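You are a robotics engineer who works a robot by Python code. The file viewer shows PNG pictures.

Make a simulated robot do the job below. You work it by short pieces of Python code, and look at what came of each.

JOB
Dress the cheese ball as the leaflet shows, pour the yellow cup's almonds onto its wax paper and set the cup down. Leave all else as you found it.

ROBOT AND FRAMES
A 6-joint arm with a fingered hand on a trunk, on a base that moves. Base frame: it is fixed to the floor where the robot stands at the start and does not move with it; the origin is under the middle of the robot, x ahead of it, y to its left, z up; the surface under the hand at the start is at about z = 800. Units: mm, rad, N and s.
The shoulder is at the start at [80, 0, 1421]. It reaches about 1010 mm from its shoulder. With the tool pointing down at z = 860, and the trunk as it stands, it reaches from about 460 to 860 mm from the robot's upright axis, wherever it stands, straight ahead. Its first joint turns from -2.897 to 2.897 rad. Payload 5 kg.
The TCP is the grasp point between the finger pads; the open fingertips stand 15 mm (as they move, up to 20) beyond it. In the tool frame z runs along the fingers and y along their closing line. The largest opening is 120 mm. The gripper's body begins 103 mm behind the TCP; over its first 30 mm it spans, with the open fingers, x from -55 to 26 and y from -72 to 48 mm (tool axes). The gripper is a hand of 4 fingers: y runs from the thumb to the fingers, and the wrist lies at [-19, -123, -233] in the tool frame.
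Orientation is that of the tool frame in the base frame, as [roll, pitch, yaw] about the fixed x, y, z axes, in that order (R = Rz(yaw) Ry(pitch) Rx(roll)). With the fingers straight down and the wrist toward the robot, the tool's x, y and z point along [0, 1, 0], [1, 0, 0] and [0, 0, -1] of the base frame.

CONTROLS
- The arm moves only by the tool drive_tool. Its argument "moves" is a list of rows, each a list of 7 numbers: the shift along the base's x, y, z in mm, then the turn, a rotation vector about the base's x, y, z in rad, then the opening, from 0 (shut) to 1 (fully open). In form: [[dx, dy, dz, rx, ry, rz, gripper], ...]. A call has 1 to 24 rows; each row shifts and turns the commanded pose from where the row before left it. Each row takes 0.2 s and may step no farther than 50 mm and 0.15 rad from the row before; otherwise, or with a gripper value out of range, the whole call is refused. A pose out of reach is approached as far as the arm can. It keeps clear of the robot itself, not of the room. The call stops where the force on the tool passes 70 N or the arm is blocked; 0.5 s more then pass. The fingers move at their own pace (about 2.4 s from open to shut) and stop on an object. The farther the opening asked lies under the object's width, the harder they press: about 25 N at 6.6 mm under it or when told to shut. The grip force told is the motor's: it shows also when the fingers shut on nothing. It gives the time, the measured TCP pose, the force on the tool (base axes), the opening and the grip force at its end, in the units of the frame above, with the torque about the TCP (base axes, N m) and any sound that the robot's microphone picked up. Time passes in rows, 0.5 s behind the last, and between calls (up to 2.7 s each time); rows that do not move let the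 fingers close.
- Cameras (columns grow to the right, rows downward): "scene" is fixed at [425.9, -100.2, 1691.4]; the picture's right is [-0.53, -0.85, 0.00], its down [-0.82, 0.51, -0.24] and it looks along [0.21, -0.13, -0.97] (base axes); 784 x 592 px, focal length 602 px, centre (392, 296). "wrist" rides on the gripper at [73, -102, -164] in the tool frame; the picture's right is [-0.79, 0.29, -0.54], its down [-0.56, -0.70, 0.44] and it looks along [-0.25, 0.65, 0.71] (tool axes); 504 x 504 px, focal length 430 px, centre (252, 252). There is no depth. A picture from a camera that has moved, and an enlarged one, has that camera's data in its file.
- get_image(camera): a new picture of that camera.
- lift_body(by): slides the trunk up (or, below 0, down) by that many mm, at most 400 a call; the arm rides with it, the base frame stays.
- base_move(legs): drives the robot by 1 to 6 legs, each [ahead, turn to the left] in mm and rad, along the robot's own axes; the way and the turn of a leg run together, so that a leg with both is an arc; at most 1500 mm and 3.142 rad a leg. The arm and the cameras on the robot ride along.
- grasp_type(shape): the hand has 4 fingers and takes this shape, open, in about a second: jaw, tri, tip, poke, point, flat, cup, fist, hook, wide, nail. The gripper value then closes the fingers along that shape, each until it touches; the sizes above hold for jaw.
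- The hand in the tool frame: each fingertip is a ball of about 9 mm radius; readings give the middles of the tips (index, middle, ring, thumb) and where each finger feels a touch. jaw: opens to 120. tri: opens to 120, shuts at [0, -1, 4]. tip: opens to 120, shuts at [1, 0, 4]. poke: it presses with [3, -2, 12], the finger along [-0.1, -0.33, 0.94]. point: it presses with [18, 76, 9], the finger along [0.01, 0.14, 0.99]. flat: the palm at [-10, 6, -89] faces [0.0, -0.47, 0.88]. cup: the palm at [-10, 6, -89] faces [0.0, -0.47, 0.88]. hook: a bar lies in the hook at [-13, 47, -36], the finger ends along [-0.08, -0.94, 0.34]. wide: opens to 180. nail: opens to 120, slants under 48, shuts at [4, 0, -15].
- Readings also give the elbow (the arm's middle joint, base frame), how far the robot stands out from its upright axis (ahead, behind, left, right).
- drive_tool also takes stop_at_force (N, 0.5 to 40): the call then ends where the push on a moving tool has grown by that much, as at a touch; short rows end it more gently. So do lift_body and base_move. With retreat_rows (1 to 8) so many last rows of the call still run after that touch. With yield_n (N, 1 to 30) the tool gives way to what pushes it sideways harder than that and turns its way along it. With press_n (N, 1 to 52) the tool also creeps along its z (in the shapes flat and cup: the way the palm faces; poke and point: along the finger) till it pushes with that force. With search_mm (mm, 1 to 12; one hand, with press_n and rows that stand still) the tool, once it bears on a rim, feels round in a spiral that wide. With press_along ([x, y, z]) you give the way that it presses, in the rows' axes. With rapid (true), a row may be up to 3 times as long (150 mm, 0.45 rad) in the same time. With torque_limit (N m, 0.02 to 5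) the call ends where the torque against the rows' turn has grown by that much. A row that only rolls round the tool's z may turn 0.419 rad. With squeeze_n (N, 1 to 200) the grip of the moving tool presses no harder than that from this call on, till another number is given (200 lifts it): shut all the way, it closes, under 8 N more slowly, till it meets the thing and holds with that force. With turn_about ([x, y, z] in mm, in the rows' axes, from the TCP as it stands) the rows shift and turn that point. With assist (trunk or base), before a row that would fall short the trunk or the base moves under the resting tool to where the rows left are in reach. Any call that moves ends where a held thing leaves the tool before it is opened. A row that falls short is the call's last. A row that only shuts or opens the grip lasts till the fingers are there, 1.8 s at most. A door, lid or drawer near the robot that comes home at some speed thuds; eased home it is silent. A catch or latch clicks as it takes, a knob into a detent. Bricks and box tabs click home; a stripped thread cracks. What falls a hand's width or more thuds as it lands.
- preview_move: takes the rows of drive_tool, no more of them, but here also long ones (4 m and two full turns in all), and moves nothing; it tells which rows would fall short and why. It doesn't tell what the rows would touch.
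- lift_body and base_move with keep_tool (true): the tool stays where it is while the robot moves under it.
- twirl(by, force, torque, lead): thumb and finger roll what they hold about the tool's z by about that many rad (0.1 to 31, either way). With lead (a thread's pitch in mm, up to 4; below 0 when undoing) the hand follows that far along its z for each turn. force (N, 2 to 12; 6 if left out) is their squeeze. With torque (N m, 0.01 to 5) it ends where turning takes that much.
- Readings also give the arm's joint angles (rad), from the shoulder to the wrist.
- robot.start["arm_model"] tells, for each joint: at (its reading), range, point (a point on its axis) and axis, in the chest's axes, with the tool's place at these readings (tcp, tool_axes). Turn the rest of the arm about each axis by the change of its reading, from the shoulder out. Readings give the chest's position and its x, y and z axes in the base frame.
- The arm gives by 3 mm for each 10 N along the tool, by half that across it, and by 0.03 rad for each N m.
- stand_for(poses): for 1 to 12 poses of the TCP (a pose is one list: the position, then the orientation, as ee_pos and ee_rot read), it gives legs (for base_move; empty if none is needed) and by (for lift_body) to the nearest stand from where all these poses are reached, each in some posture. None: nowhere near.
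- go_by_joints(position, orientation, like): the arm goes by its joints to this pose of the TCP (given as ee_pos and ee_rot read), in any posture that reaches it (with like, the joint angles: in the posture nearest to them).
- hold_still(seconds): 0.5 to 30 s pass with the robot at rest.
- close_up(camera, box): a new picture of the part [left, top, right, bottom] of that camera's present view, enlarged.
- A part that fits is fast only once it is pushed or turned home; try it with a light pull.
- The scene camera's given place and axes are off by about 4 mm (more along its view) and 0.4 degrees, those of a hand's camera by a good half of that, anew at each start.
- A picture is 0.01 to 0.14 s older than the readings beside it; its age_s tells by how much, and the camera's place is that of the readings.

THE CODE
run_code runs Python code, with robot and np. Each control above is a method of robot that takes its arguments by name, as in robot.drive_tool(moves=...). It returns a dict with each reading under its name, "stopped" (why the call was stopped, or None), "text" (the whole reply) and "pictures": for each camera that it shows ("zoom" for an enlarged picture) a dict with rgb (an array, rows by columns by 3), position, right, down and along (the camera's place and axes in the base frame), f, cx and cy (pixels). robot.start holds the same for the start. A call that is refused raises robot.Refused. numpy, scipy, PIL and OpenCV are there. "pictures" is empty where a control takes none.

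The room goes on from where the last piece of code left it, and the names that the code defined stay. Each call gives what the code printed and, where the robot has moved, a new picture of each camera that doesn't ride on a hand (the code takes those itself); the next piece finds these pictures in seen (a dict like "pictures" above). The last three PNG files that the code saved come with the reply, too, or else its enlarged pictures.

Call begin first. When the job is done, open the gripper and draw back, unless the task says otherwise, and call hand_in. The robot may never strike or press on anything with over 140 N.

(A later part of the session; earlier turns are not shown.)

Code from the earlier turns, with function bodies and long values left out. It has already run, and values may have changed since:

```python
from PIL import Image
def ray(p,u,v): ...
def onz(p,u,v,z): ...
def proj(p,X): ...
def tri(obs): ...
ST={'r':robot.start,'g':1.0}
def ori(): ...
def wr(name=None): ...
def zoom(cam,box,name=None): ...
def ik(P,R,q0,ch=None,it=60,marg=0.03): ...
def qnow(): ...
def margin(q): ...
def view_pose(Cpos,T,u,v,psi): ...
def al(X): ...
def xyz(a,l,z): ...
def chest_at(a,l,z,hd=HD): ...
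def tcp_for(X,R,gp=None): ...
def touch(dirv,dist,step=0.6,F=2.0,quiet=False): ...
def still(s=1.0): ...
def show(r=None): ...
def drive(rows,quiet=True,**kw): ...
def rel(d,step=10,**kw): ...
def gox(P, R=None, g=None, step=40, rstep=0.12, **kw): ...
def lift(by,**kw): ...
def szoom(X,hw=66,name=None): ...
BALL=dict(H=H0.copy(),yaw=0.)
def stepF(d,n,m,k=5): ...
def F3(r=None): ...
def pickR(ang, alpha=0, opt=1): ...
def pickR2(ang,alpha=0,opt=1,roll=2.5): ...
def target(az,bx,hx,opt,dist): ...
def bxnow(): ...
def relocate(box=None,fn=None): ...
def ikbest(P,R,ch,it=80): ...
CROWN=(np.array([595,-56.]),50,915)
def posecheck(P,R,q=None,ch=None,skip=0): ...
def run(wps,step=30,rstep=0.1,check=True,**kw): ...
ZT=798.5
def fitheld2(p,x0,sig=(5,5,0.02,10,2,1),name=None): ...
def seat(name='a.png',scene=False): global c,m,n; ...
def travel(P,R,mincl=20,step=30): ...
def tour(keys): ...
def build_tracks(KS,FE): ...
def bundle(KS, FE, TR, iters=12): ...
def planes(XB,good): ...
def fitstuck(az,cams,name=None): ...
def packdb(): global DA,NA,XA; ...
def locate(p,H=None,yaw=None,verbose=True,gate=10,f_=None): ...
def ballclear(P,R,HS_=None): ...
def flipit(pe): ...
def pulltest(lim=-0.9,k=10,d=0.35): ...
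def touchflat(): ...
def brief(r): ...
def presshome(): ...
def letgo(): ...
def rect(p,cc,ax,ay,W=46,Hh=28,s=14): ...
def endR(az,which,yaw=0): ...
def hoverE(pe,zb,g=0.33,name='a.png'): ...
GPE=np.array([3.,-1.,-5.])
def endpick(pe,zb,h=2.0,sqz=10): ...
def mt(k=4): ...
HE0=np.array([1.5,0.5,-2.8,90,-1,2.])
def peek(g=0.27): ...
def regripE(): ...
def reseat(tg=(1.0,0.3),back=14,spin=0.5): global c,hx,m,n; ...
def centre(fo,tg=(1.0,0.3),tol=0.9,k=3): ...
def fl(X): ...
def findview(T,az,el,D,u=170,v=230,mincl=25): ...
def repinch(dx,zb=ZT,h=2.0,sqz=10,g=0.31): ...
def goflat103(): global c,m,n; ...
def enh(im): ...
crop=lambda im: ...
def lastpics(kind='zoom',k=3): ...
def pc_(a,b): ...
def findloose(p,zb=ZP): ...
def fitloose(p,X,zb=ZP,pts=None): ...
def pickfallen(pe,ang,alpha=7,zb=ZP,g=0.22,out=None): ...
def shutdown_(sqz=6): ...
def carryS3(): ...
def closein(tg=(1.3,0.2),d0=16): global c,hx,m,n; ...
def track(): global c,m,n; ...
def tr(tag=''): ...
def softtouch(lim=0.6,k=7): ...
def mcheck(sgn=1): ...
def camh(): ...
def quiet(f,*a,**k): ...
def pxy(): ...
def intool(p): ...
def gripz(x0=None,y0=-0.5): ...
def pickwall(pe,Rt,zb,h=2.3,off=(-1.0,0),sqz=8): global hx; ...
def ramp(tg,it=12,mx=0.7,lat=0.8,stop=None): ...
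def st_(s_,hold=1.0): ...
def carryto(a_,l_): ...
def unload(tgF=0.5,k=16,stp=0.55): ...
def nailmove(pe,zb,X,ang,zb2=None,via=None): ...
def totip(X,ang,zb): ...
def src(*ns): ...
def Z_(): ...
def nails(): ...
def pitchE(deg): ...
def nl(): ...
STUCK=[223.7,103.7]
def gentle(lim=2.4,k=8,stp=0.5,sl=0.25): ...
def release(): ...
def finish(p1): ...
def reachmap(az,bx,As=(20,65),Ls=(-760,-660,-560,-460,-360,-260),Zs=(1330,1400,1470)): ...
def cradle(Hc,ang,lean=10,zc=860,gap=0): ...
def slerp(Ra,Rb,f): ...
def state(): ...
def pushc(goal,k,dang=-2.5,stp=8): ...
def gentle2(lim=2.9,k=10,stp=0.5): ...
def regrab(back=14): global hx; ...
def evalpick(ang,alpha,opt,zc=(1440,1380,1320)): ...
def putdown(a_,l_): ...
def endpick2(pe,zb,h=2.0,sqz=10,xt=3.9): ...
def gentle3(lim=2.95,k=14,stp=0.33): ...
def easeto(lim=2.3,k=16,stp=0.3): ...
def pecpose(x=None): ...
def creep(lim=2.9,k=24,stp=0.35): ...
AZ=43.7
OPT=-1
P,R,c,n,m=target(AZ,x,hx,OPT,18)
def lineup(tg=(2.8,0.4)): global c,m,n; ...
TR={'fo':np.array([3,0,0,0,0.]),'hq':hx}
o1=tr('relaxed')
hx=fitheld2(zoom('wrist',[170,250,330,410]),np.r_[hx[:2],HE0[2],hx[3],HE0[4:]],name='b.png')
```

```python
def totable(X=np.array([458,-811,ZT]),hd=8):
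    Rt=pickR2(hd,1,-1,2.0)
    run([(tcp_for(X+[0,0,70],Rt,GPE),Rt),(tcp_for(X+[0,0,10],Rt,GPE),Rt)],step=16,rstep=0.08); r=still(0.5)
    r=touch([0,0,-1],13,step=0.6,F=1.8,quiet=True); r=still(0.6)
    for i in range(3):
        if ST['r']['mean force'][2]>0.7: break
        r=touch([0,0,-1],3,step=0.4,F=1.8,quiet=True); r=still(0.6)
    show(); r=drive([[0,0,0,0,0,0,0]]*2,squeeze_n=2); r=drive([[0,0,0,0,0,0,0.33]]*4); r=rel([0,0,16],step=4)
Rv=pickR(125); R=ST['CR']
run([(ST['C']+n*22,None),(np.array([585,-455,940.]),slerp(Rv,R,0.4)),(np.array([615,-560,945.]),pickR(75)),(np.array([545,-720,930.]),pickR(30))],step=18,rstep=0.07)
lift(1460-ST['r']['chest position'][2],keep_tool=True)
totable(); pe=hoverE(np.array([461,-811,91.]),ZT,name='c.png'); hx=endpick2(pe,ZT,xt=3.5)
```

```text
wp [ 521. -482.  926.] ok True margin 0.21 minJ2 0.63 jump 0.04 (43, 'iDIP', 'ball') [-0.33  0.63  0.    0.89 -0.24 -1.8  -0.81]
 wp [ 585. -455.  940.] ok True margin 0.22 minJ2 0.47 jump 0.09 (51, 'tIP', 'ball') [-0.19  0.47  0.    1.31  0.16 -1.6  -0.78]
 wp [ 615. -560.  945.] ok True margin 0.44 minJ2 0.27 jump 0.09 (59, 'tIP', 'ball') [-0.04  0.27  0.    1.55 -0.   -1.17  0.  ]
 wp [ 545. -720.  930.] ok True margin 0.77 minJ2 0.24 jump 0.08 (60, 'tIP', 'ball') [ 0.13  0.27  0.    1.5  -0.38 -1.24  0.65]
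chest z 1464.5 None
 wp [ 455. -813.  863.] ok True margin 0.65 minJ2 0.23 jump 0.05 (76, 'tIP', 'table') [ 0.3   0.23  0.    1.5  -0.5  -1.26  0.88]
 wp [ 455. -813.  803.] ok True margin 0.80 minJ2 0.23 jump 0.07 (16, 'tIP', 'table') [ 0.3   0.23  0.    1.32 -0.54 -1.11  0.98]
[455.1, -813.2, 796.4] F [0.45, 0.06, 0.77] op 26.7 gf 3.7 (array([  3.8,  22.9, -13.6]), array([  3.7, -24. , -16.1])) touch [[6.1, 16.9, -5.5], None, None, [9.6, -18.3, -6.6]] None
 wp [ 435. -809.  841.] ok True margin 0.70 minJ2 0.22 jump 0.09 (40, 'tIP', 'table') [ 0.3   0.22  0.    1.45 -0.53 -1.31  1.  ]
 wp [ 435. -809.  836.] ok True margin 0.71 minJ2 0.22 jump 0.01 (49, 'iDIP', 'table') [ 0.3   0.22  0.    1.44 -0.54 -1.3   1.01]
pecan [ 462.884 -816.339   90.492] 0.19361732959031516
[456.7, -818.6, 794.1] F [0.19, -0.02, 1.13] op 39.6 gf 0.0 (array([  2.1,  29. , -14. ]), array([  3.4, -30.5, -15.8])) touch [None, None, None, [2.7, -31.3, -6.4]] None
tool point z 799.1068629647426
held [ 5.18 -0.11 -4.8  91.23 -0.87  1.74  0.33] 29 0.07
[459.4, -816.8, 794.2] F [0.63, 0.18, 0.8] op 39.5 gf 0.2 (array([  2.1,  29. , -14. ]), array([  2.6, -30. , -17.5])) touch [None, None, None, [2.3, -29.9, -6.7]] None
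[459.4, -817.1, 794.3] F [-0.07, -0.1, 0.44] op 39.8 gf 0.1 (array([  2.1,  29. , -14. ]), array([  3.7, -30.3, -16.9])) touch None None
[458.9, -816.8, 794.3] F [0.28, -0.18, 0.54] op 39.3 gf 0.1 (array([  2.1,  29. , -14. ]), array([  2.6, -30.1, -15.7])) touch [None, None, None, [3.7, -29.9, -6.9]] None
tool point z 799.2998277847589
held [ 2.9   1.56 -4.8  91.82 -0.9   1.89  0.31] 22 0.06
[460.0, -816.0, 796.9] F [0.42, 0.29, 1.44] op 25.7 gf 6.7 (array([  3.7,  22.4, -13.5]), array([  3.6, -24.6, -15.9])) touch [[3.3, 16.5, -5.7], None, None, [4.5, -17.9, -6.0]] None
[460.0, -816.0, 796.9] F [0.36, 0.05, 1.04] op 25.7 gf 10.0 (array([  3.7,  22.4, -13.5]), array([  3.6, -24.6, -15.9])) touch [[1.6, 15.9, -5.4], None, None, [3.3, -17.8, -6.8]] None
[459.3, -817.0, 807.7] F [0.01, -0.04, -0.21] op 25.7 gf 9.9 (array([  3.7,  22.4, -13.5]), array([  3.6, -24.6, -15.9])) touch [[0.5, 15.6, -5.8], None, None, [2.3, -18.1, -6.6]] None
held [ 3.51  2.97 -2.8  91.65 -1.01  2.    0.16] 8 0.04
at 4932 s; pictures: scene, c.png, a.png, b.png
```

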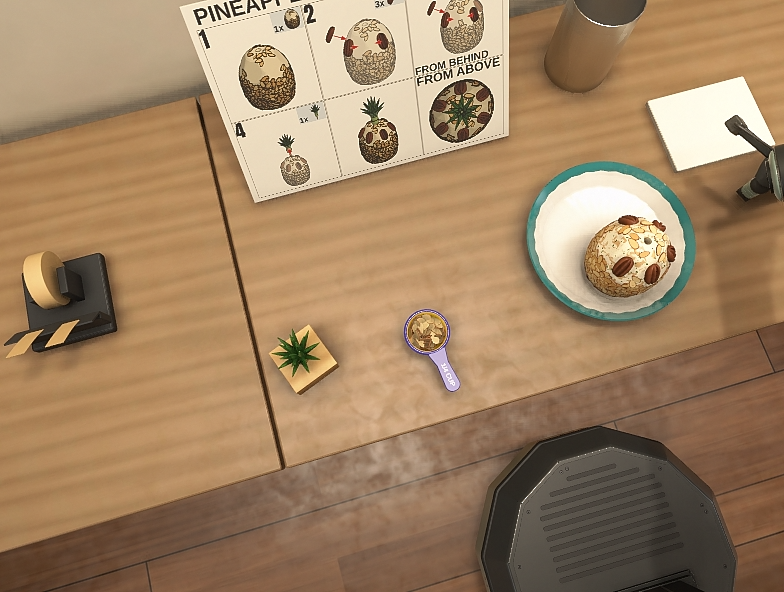

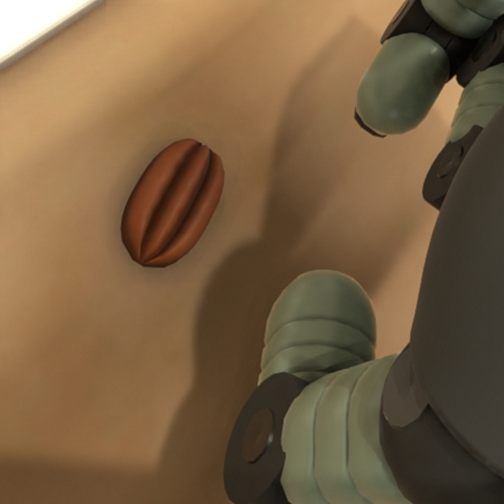

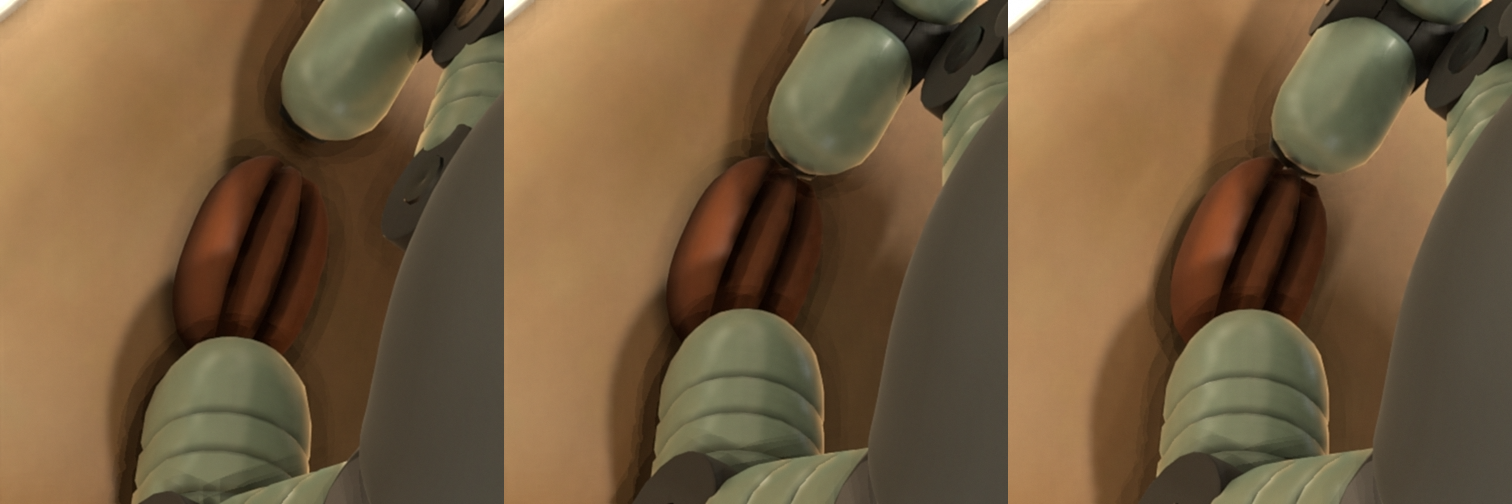

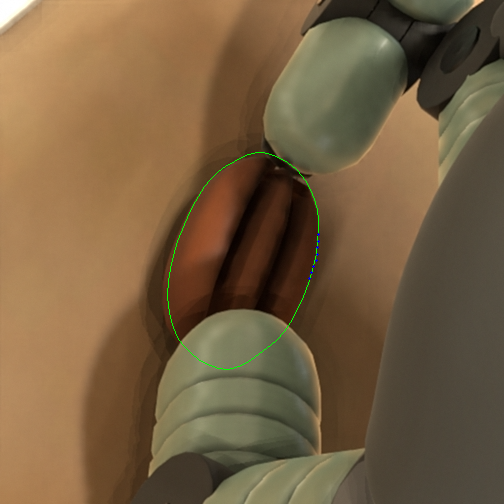

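```python
r=rel([0,0,25],step=6); lift(1518-ST['r']['chest position'][2])
P,R,c,n,m=target(AZ,bxnow(),hx,OPT,40); Rv=pickR(125)
wps=[(np.array([545,-720,930.]),pickR(30)),(np.array([615,-560,945.]),pickR(75)),(np.array([585,-455,940.]),slerp(Rv,R,0.4)),(P+n*15,slerp(Rv,R,0.8)),(P,R)]
run(wps,step=18,rstep=0.07); r=still(0.5)
z,x=relocate(); P,R,c,n,m=target(AZ,x,hx,OPT,18); r=gox(P,R,step=5); r=drive([[0,0,0,0,0,0,0]]*4,squeeze_n=2.5); r=still(0.5)
hx=fitheld2(zoom('wrist',[170,250,330,410]),hx,name='b.png')
lineup((2.2,1.3))
t=np.cross(n,m)
for i in range(16):
    pp=pecpose(); f3=F3(); print(pp,f3)
    if f3[0]>0.7: break
    f3,r=stepF(-n*0.4+m*np.clip((2.2-pp[1])*0.3,-.3,.3)+t*np.clip((1.3-pp[2])*0.3,-.3,.3),n,m,5)
TR={'fo':np.array([3,0,0,0,0.]),'hq':hx}; o=tr('touch'); Image.fromarray(TR['ims'][-1]).save('a.png')
```

```text
chest z 1516.2 None
 wp [ 545. -720.  930.] ok True margin 0.76 minJ2 0.26 jump 0.07 (99, 'tIP', 'plate') [ 0.13  0.27  0.    1.5  -0.38 -1.24  0.65]
 wp [ 615. -560.  945.] ok True margin 0.78 minJ2 0.24 jump 0.08 (60, 'tIP', 'ball') [-0.04  0.27  0.    1.55 -0.   -1.17  0.  ]
 wp [ 585. -455.  940.] ok True margin 0.40 minJ2 0.28 jump 0.09 (59, 'tIP', 'ball') [-0.19  0.47  0.    1.31  0.16 -1.6  -0.78]
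 wp [ 533. -468.  932.] ok True margin 0.21 minJ2 0.48 jump 0.06 (55, 'tIP', 'ball') [-0.29  0.54  0.    1.13 -0.11 -1.79 -0.8 ]
 wp [ 524. -477.  925.] ok True margin 0.21 minJ2 0.57 jump 0.10 (48, 'iDIP', 'ball') [-0.33  0.64  0.    0.86 -0.24 -1.79 -0.8 ]
locate [ 472.3 -526.3  931.7    2.7] inliers 1746 of 2083 med 0.27
held [ 3.68  3.6  -2.8  97.89 -1.39  1.63  0.23] 30 0.14
locate [ 472.1 -527.3  932.7    2.8] inliers 1623 of 1972 med 0.26
[ 8.1  4.8  1.5 -0.2  0.2]
[ 5.2  1.6  1.9 -0.2  0.4] [-0.07 -0.06  0.22]
[ 2.   2.4  2.6 -0.2  0.3] [ 0.46 -0.26  0.11]
[ 2.   2.4  2.6 -0.2  0.3] [ 0.46 -0.26  0.11]
[ 1.7  2.3  1.7 -0.2  0.3] [-0.31 -0.09  0.03]
[ 1.7  2.3  1.7 -0.2  0.3] [-0.19  0.06  0.03]
[ 1.7  2.4  1.7 -0.2  0.3] [ 0.17 -0.1  -0.1 ]
[ 0.7  2.8  0.9 -0.2  0.3] [-0.18 -0.25 -0.04]
[ 0.7  2.9  0.9 -0.2  0.3] [ 0.35 -0.43 -0.31]
[ 0.1  1.8  1.  -0.2  0.3] [-0.14 -0.04  0.03]
[-0.7  2.2  1.2 -0.2  0.4] [-0.24  0.13  0.01]
[-0.7  2.1  1.2 -0.2  0.4] [-0.   -0.11 -0.1 ]
[-1.   1.6  1.2 -0.2  0.4] [0.77 1.5  0.39]
   touch F [0.77 1.5  0.39] op 25.6 gf 2.6 pose [3.9 0.9 3.6] cam [159.7 117.5 -49. ]
at 4966 s; pictures: scene, b.png, a.png
```

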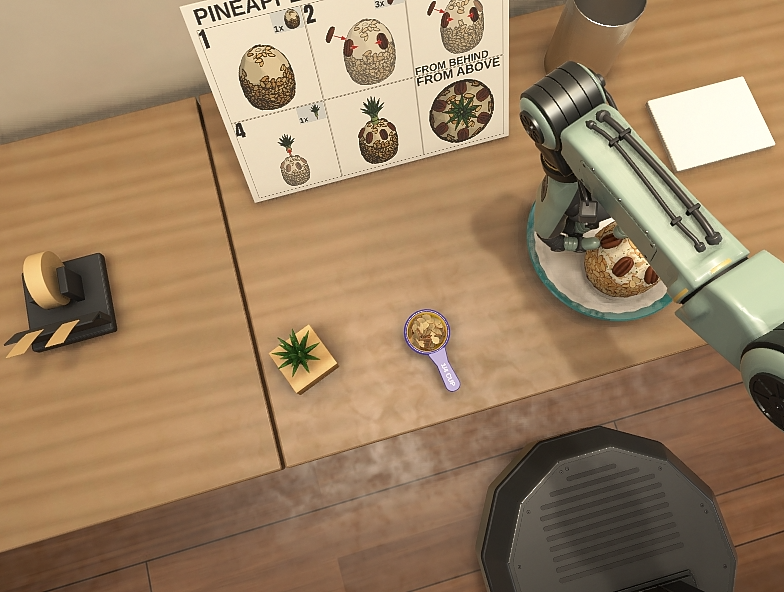

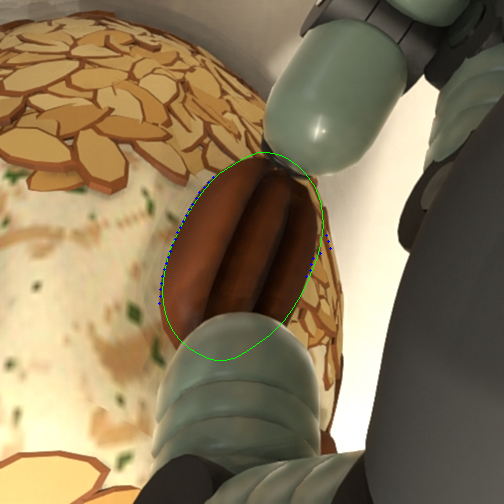

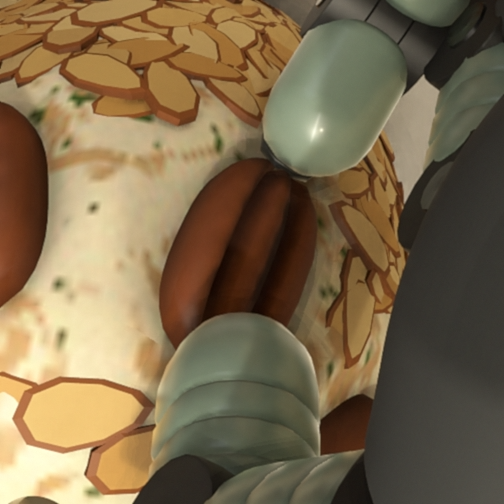

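```python
r=still(1.0); f3=F3(); print(f3)
for i in range(12):
    d=-n*0.3+np.clip(f3[1]/5,-.2,.3)*m+np.clip(f3[2]/8,-.15,.15)*t
    f3,r=stepF(d,n,m,6); o=track(); print('   ',f3.round(2),r['opening'],o[0],o[2])
    if f3[0]>2.6: break
Image.fromarray(np.hstack(TR['ims'][-2:])).save('a.png')
```

```text
[0.73 1.93 0.33]
    [ 1.84 -0.51 -0.2 ] 26.1 [3.9 0.9 3.6] [159.6 117.6 -49. ]
    [ 1.79 -0.74 -0.68] 26.1 [3.9 0.8 3.6] [159.6 117.6 -49. ]
    [ 3.22  1.44 -0.87] 26.1 [3.9 0.9 3.5] [159.5 117.5 -48.9]
at 4971 s; pictures: scene, a.png
```

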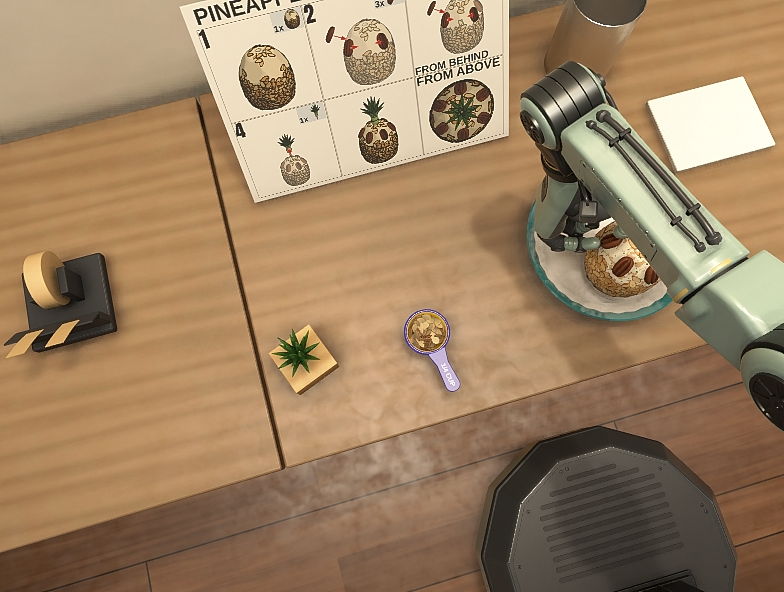

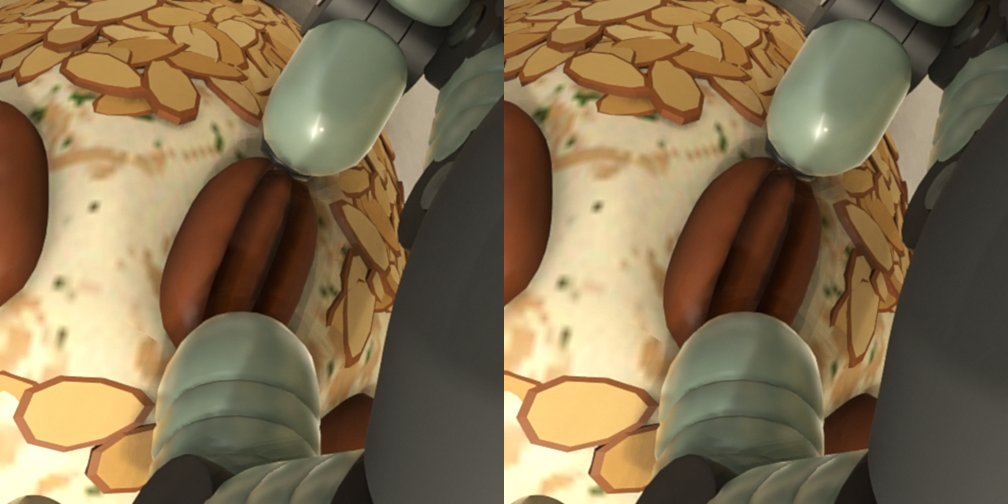

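```python
f3,r=stepF(-n*0.1+m*0.25,n,m,6); print(f3)
r=drive([[0,0,0,0,0,0,0]]*5,squeeze_n=1.5); print(F3(),r['touch']); r=drive([[0,0,0,0,0,0,0]]*6,squeeze_n=1.0); o1=tr('relaxed'); p1=o1[0]; show()
r=drive([[0,0,0,0,0,0,0.265]]*3); r=still(0.8); o2=tr('open'); show(); print(nl())
Image.fromarray(np.hstack(TR['ims'][-2:])).save('a.png')
```

```text
[ 2.958  1.675 -0.479]
[ 2.37  1.08 -0.14] [[1.9, 16.1, -7.1], None, None, [3.9, -19.5, -7.4]]
   relaxed F [1.26 0.62 0.61] op 27.6 gf 0.5 pose [3.9 0.8 3.7] cam [158.8 117.3 -48.5]
[499.3, -506.8, 905.6] F [0.98, 0.15, 1.17] op 27.6 gf 0.5 (array([  4. ,  22.7, -14.9]), array([  3.2, -26.6, -16.2])) touch [[2.6, 15.9, -6.7], None, None, [3.8, -20.0, -6.9]] None
   open F [-0.08  0.23 -0.17] op 31.6 gf 0.0 pose [4.  0.8 4. ] cam [158.3 117.1 -48.5]
[499.1, -507.1, 905.3] F [-0.25, -0.02, 0.16] op 31.6 gf 0.0 (array([  4. ,  25.9, -15.1]), array([  3.2, -26.6, -16.2])) touch None None
[array([  1.4, -14.8,  -0.8]), array([-0.2, 24.2,  5.3])]
at 4978 s; pictures: scene, a.png
```

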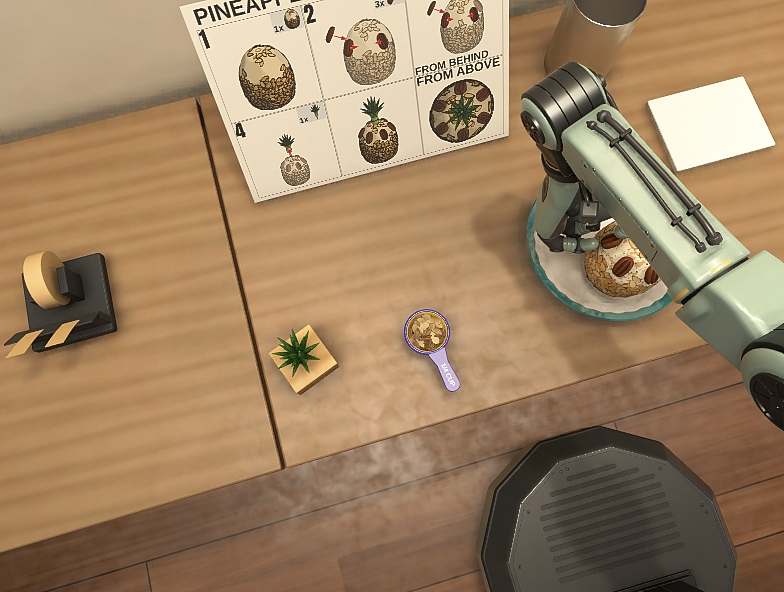

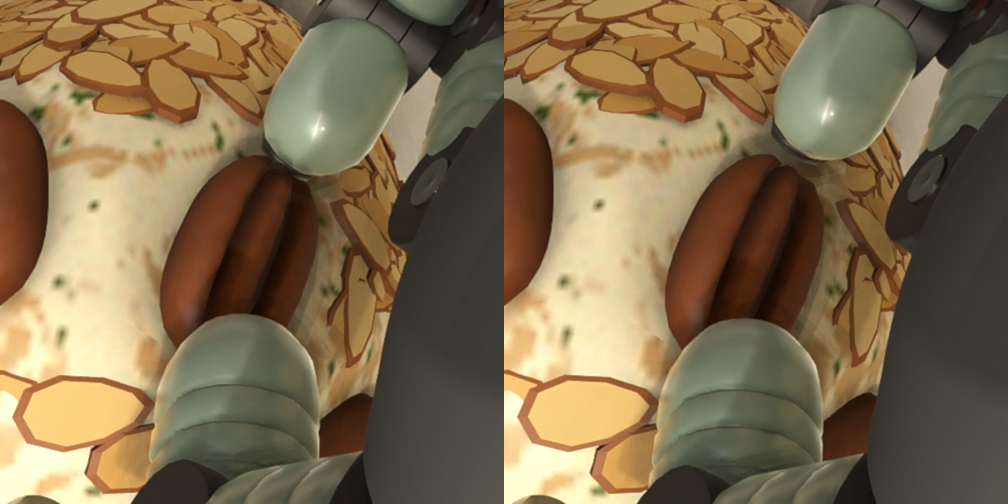

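```python
r=drive([[0,0,0,0,0,0,0.30]]*3); r=still(2); o=tr('open2'); show()
assert abs(o[0][0]-p1[0])<0.8,'slid'
r=drive([[0,0,0,0,0,0,0.36]]*3); r=rel(n*16,step=1.5); r=still(0.6); fo=seat(); STUCK.append(AZ); r=rel(n*24,step=4)
Rv=pickR(125); R=ST['CR']
run([(np.array([585,-440,945.]),slerp(Rv,R,0.4)),(np.array([600,-400,985.]),pickR(100))],step=14,rstep=0.07); r=still(0.5)
z=szoom(BALL['H']-[0,0,25]); Image.fromarray(z['rgb']).save('b.png'); print(STUCK); wr('c.png')
```

```text
open2 F [-0.04 -0.07 -0.06] op 36.2 gf 0.1 pose [3.9 0.9 3.9] cam [158.4 117.1 -48.5]
[499.0, -507.0, 905.2] F [-0.05, 0.04, -0.08] op 36.2 gf 0.1 (array([  3.6,  28.1, -13.4]), array([  3.5, -27.9, -15.9])) touch None None
locate [ 472.5 -527.5  931.7    2.6] inliers 1421 of 1782 med 0.26
on flat m,t,n,spin,pitch [ 4.2  1.  -0.   4.9 -0.2  0.2] [54] 0.08
 wp [ 585. -440.  945.] ok True margin 0.22 minJ2 0.49 jump 0.11 (54, 'tIP', 'ball') [-0.21  0.49  0.    1.29  0.18 -1.63 -0.79]
 wp [ 600. -400.  985.] ok True margin 0.41 minJ2 0.22 jump 0.09 (88, 'tIP', 'pec43') [-0.26  0.22  0.    1.72  0.13 -1.32 -0.21]
[223.7, 103.7, 163.7, 283.7, 343.7, 43.7]
at 4992 s; pictures: scene, a.png, b.png, c.png
```

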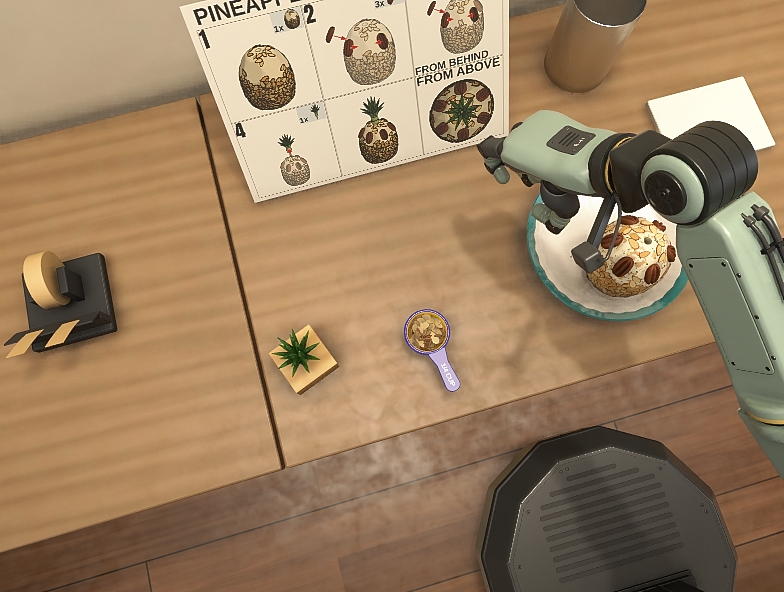

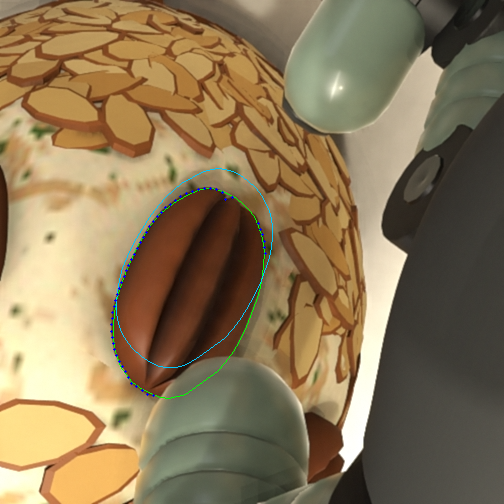

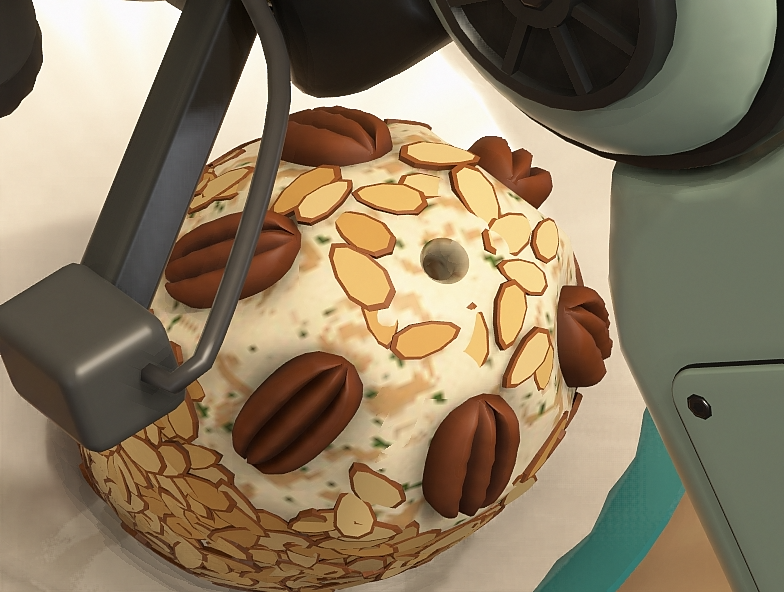

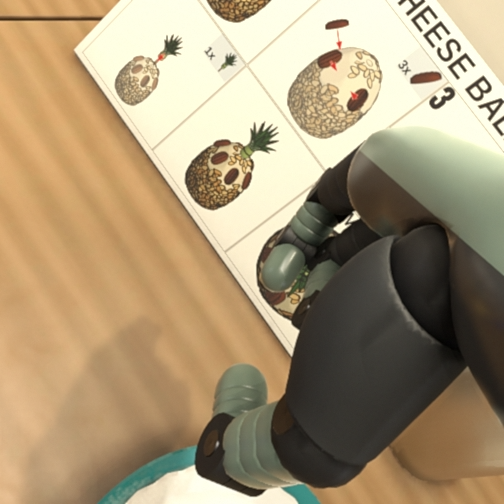

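```python
print(CROWN)
T=np.array([595,-56,860.])
for az_,el_ in ((230,15),(200,15),(260,15),(230,25),(200,25)):
    b=findview(T,az_,el_,270,mincl=22); print(az_,el_,None if b is None else (b[3:],b[1].round()))
z=zoom('scene',[255,310,355,385],'a.png'); z=zoom('scene',[255,105,335,195],'b.png')
```

```text
(array([595., -56.]), 50, 915)
230 15 ((-150, 1.15, 27), array([524., -74., 924.]))
200 15 ((-135, 1.05, 22), array([531., -47., 933.]))
260 15 ((-135, 0.92, 22), array([ 556., -107.,  933.]))
230 25 ((-180, 1.15, 28), array([510., -62., 908.]))
200 25 ((30, 1.16, 23), array([ 528., -126.,  849.]))
at 4992 s; pictures: a.png, b.png
```

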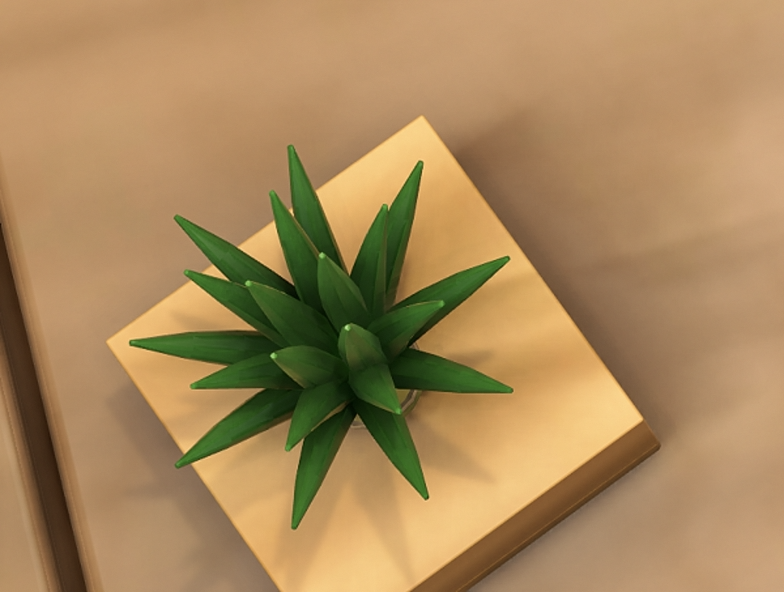

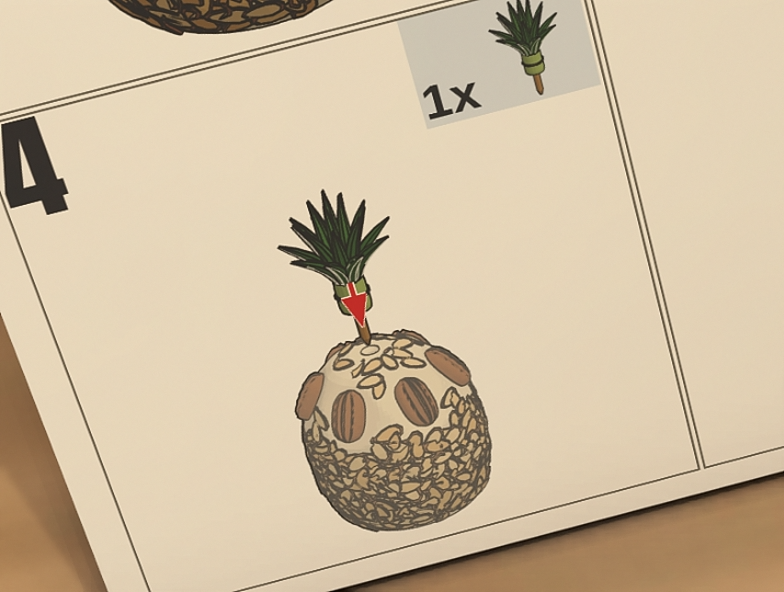

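```python
CROWN=(np.array([595.,-56]),55,935)
VC=[]
for az_,el_ in ((255,14),(190,14)):
    b=findview(T,az_,el_,320,u=150,v=220,mincl=30); print(az_,el_,None if b is None else (b[3:],b[1].round()))
    if b is None: continue
    ok=travel(b[1],b[2],step=22); print(ok)
    if not ok: continue
    r=still(0.6); p=wr(); uv=proj(p,T); z=zoom('wrist',[uv[0]-100,uv[1]-100,uv[0]+100,uv[1]+100]); VC.append(z)
Image.fromarray(np.hstack([z['rgb'] for z in VC])).save('a.png')
```

```text
255 14 ((-30, 0.55, 43), array([ 632., -189.,  907.]))
True
190 14 ((15, 1.04, 34), array([ 475., -139.,  854.]))
False
at 4996 s; pictures: scene, a.png
```

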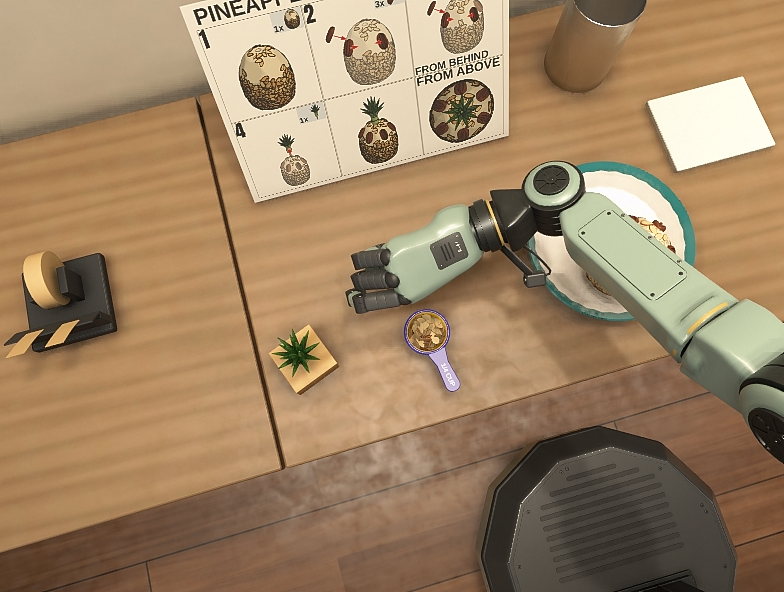

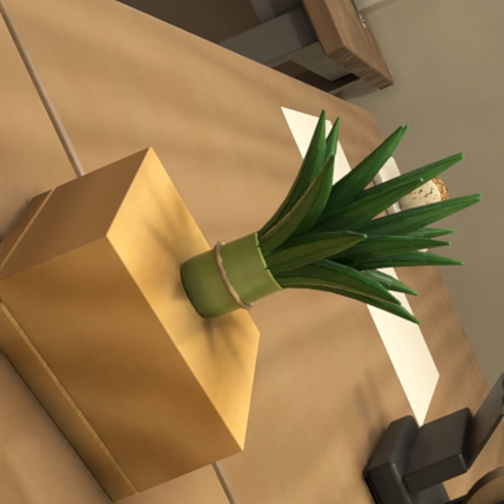

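```python
p=wr('a.png'); z=VC[0]
d=ray(z,425,190); print(z['position'],d,onz(z,425,190,850),al(onz(z,425,190,850)))
for uv_ in ((282,107),(422,425),(440,375)): print(al(onz(z,*uv_,800)))
uv=proj(p,onz(z,425,190,850)); z2=zoom('wrist',[uv[0]-45,uv[1]-45,uv[0]+45,uv[1]+45],'b.png')
```

```text
[ 515.4 -356.7  936.4] (array([ 515.4, -356.7,  936.4]), array([ 0.262,  0.962, -0.076])) [814.172 739.683 850.   ] [573.843 938.462 850.   ]
[483.296 621.647 800.   ]
[746.138 630.652 800.   ]
[746.61 849.34 800.  ]
at 4996 s; pictures: a.png, b.png
```

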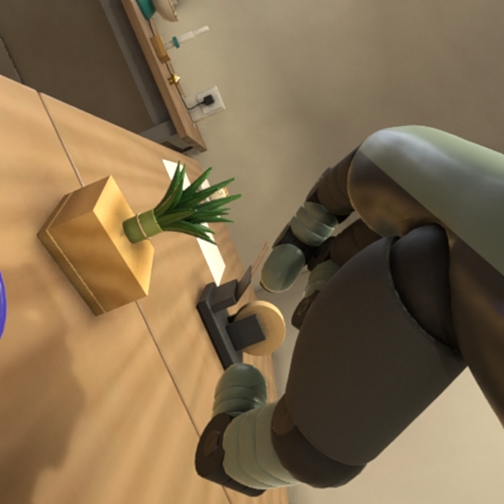

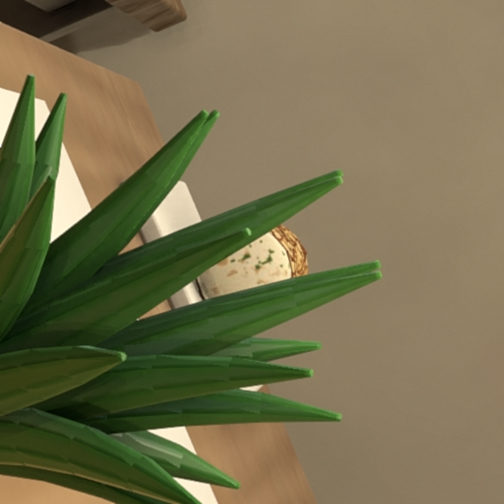

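```python
T2=xyz(600,950,830); Cp=xyz(520,-150,1180); best=None
for psi in np.radians(np.arange(-180,180,15)):
    P,R=view_pose(Cp,T2,130,200,psi); q,ok=ik(P,R,qnow(),it=100)
    if ok and posecheck(P,R,q)[0]>40 and margin(q)>0.15 and q[1]>-0.15:
        sc=margin(q)-0.3*np.abs(q-qnow()).max()
        if best is None or sc>best[0]: best=(sc,P,R,np.degrees(psi),q)
print(best); ok=travel(best[1],best[2],step=25); print(ok); r=still(0.6); p=wr('a.png')
uv=proj(p,T2); z2=zoom('wrist',[max(uv[0]-110,0),uv[1]-110,max(uv[0]-110,0)+220,uv[1]+110],'b.png')
```

```text
(np.float64(0.4052174770724448), array([ 598.31 , -146.302, 1137.07 ]), Rotation.from_matrix(array([[-0.868, -0.03 ,  0.496],
                            [ 0.216,  0.877,  0.43 ],
                            [-0.448,  0.48 , -0.754]])), np.float64(-29.999999999999996), array([-0.428,  0.316,  0.   ,  1.728,  1.019, -1.274, -1.415]))
True
at 5000 s; pictures: scene, a.png, b.png
```

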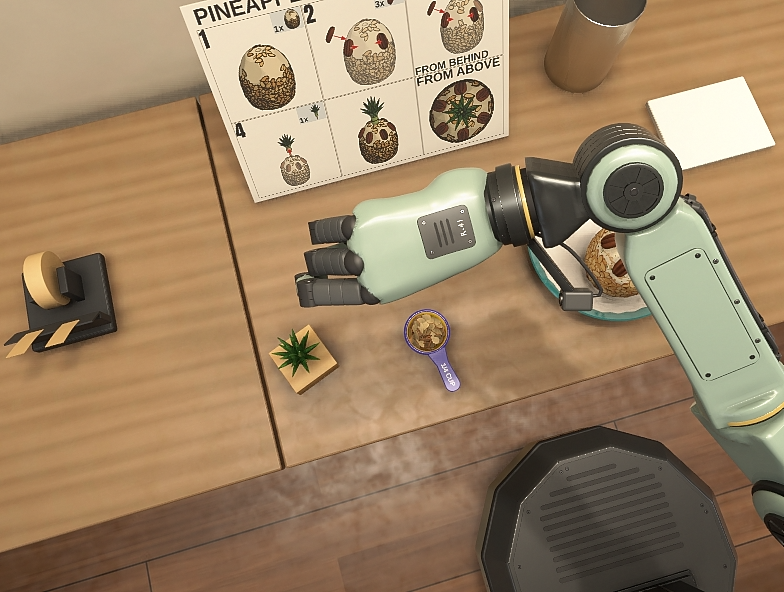

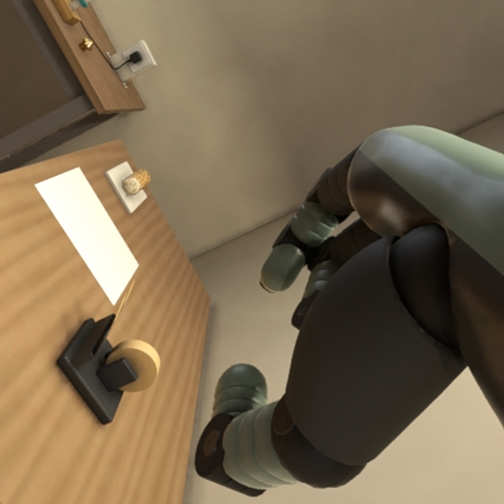

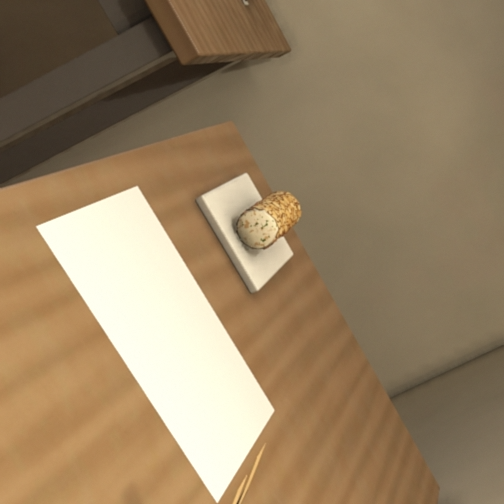

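```python
CROWN=(np.array([595.,-56]),50,935)
for az_,el_ in ((175,18),(160,20),(190,22)):
    b=findview(T,az_,el_,300,u=150,v=220,mincl=28); print(az_,el_,None if b is None else (b[3:],b[1].round()))
    if b is None: continue
    ok=travel(b[1],b[2],step=22); print(ok)
    if ok: break
r=still(0.6); p=wr(); uv=proj(p,T); z=zoom('wrist',[uv[0]-70,uv[1]-70,uv[0]+70,uv[1]+70]); VC.append(z)
Image.fromarray(np.hstack([VC[0]['rgb'],z['rgb']])).resize((2016,1008),Image.LANCZOS).save('a.png'); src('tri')
```

```text
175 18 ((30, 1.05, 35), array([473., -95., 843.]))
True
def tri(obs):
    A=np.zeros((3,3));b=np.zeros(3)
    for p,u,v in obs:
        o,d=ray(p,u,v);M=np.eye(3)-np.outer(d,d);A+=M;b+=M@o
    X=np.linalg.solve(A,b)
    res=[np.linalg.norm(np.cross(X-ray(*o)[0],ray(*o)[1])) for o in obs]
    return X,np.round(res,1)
at 5006 s; pictures: scene
```

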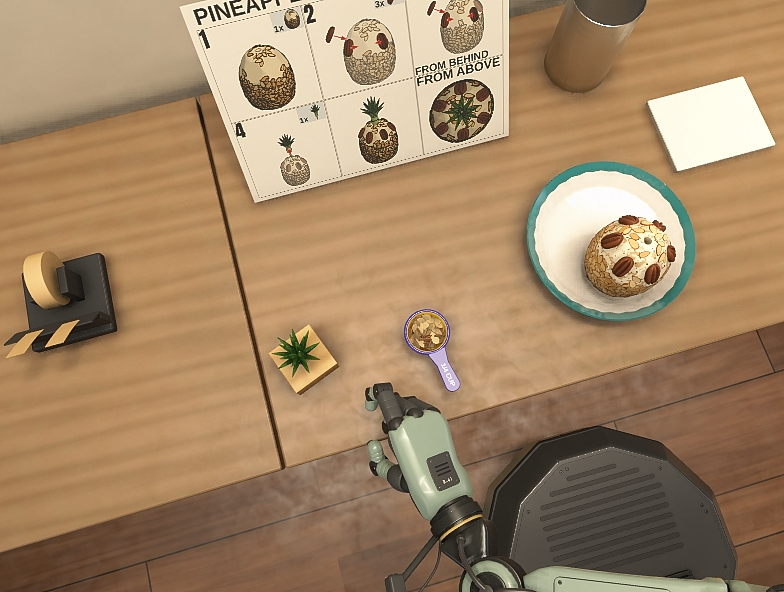

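```python
Image.fromarray(np.hstack([VC[0]['rgb'],VC[1]['rgb']])).save('a.png'); print(qnow(),ori().as_matrix().round(2))
```

```text
[-1.264  0.072  0.     1.121 -1.433 -0.956  2.32 ] [[ 0.2   0.77  0.61]
 [ 0.86 -0.43  0.26]
 [ 0.46  0.47 -0.75]]
at 5006 s; pictures: a.png
```

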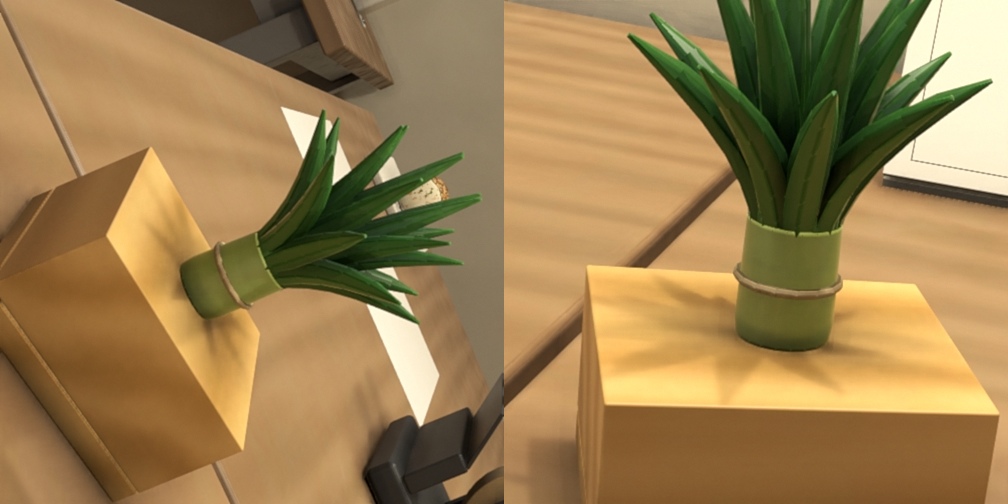

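```python
NT,e1=tri([(VC[0],269,260),(VC[1],291.5,224.5)]); NB,e2=tri([(VC[0],195,290),(VC[1],280,333)]); print(NT,e1,NB,e2)
print('neck dia',np.linalg.norm(NT-VC[1]['position'])*97.5/VC[1]['f'],np.linalg.norm(NT-VC[0]['position'])*61.7/VC[0]['f'])
for uv_ in ((82,266),(412,285),(494,414),(102,405)): print(onz(VC[1],*uv_,NB[2]).round(1))
def prof(p,uv_):
    o,d=ray(p,*uv_); h=np.r_[NB[:2]-o[:2],0]; h/=np.linalg.norm(h); X=o+d*((NB-o)@h)/(d@h); return round(float(np.linalg.norm(X[:2]-NB[:2])),1),round(float(X[2]-NB[2]),1)
print([prof(VC[1],q_) for q_ in ((124,35),(488,80),(200,130),(400,145),(232,180),(355,192))],prof(VC[0],(481,196)))
def sideR(h,beta,dn=1): return pickR(h+180,90-beta,1) if dn else pickR(h,90-beta,-1)
CROWN=None
for nm,X,hs in (('crown',np.r_[NB[:2],NB[2]+13],(-20,0,20,40,60)),('ball',np.r_[BALL['H'][:2],934+13],(280,310,344,10,40))):
    for h in hs:
        for beta in (25,35):
            R=sideR(h,beta); o=[]
            for (a_,l_,z_) in ((61,-398,1515),(-40,-398,1450),(0,-200,1450)):
                ch=chest_at(a_,l_,z_); q=ikbest(X,R,ch); o.append(None if q is None else (round(margin(q),2),q[[1,3,4,5,6]].round(1),posecheck(X,R,q,ch,skip=8)))
            print(nm,h,beta,o)
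```

```text
[596.862 -62.832 865.384] [0.4 0.4] [596.692 -63.059 842.989] [0.8 0.8]
neck dia 18.930758167717837 17.813600820611445
[628.8 -25.4 843. ]
[634.5 -94.6 843. ]
[565.3 -99.4 843. ]
[559.3 -31.1 843. ]
[(32.9, 53.7), (32.3, 55.5), (18.5, 38.5), (17.8, 41.0), (12.0, 29.9), (10.6, 30.8)] (6.2, 84.0)
crown -20 25 [(0.82, array([ 0.3,  0.9, -1.6, -0.4,  0.5]), (46, 'cam', 'table')), (0.86, array([ 0.4,  0.9, -1.1, -0.2, -0.1]), (46, 'cam', 'table')), (1.05, array([-0. ,  1.5,  0.2, -0.3, -1.5]), (46, 'cam', 'table'))]
crown -20 35 [(0.95, array([ 0.3,  1. , -0.9, -0.3, -0.1]), (71, 'cam', 'table')), (0.95, array([ 0.4,  1. , -0.4, -0.3, -0.7]), (71, 'cam', 'table')), (0.99, array([-0. ,  1.6,  0.3, -0.5, -1.5]), (71, 'cam', 'table'))]
crown 0 25 [None, (0.5, array([ 0.4,  1. ,  1.1, -0.3, -2.5]), (31, 'cam', 'table')), (0.44, array([ 0. ,  1.5,  1.1, -0.6, -2.6]), (31, 'cam', 'table'))]
crown 0 35 [(1.02, array([ 0.3,  1.1,  0.7, -0.3, -1.9]), (55, 'cam', 'cup')), (0.97, array([ 0.4,  1. ,  0.7, -0.5, -2. ]), (55, 'cam', 'cup')), (0.78, array([ 0. ,  1.5,  0.9, -0.8, -2.2]), (55, 'cam', 'cup'))]
crown 20 25 [None, (0.06, array([ 0.5,  0.8,  1.4, -0.7, -2.9]), (-9, 'cam', 'cup')), (0.17, array([ 0.1,  1.3,  1.2, -1.1, -2.8]), (-9, 'cam', 'cup'))]
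crown 20 35 [(0.37, array([ 0.3,  0.9,  1.2, -0.7, -2.6]), (20, 'cam', 'cup')), (0.4, array([ 0.5,  0.8,  1.1, -0.8, -2.6]), (20, 'cam', 'cup')), (0.43, array([ 0.2,  1.4,  1.1, -1.2, -2.6]), (20, 'cam', 'cup'))]
crown 40 25 [(0.09, array([ 0.6,  0.4,  1.5, -1. ,  2.9]), (-11, 'cam', 'cup')), None, None]
crown 40 35 [None, None, (0.15, array([ 0.4,  1.1,  1.1, -1.5, -2.8]), (20, 'cam', 'cup'))]
crown 60 25 [None, None, None]
crown 60 35 [None, None, None]
ball 280 25 [(0.83, array([-0.2,  1.7, -1.2, -1. ,  0.1]), (66, 'tbase', 'ball')), (0.86, array([ 0. ,  1.7, -1. , -1. , -0.2]), (66, 'tbase', 'ball')), (0.68, array([-0.1,  1.9, -0.5, -0.6, -0.8]), (66, 'tbase', 'ball'))]
ball 280 35 [(0.72, array([-0.2,  1.8, -0.9, -1. , -0.1]), (72, 'tbase', 'ball')), (0.77, array([ 0. ,  1.8, -0.8, -1. , -0.3]), (72, 'tbase', 'ball')), (0.63, array([-0.1,  1.9, -0.2, -0.8, -0.9]), (72, 'tbase', 'ball'))]
ball 310 25 [(0.68, array([-0.4,  1.9, -0.2, -0.3, -1.1]), (66, 'tbase', 'ball')), (0.69, array([-0.1,  1.9, -0. , -0.5, -1.3]), (66, 'tbase', 'ball')), (0.69, array([-0.1,  1.9,  0.9, -0.8, -2.2]), (66, 'tbase', 'ball'))]
ball 310 35 [(0.61, array([-0.3,  2. ,  0.1, -0.5, -1.3]), (72, 'tbase', 'ball')), (0.64, array([-0.1,  1.9,  0.1, -0.8, -1.3]), (72, 'tbase', 'ball')), (0.66, array([-0.1,  1.9,  0.7, -1. , -2. ]), (72, 'tbase', 'ball'))]
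ball 344 25 [(0.29, array([-0.2,  1.8,  1.2, -1.1, -2.7]), (66, 'tbase', 'ball')), (0.54, array([-0. ,  1.8,  1.1, -1.1, -2.5]), (66, 'tbase', 'ball')), (0.31, array([ 0.1,  1.6,  1.2, -1.5, -2.7]), (66, 'tbase', 'ball'))]
ball 344 35 [(0.57, array([-0.2,  1.9,  1. , -1.2, -2.4]), (72, 'tbase', 'ball')), (0.78, array([ 0. ,  1.8,  0.9, -1.2, -2.2]), (72, 'tbase', 'ball')), (0.42, array([ 0.2,  1.6,  1.1, -1.6, -2.5]), (72, 'tbase', 'ball'))]
ball 10 25 [(0.09, array([-0. ,  1.6,  1.2, -1.6, -2.9]), (66, 'tbase', 'ball')), (0.26, array([ 0.2,  1.5,  1.2, -1.6, -2.7]), (66, 'tbase', 'ball')), (0.03, array([ 0.4,  1.2,  1.2, -1.9, -3. ]), (66, 'tbase', 'ball'))]
ball 10 35 [(0.3, array([ 0. ,  1.6,  1.1, -1.7, -2.7]), (72, 'tbase', 'ball')), (0.36, array([ 0.3,  1.5,  1.1, -1.6, -2.6]), (72, 'tbase', 'ball')), (0.08, array([ 0.4,  1.2,  1.1, -1.9, -2.8]), (72, 'tbase', 'ball'))]
ball 40 25 [None, None, None]
ball 40 35 [None, None, None]
at 5006 s; pictures: none, as the robot has not moved
```

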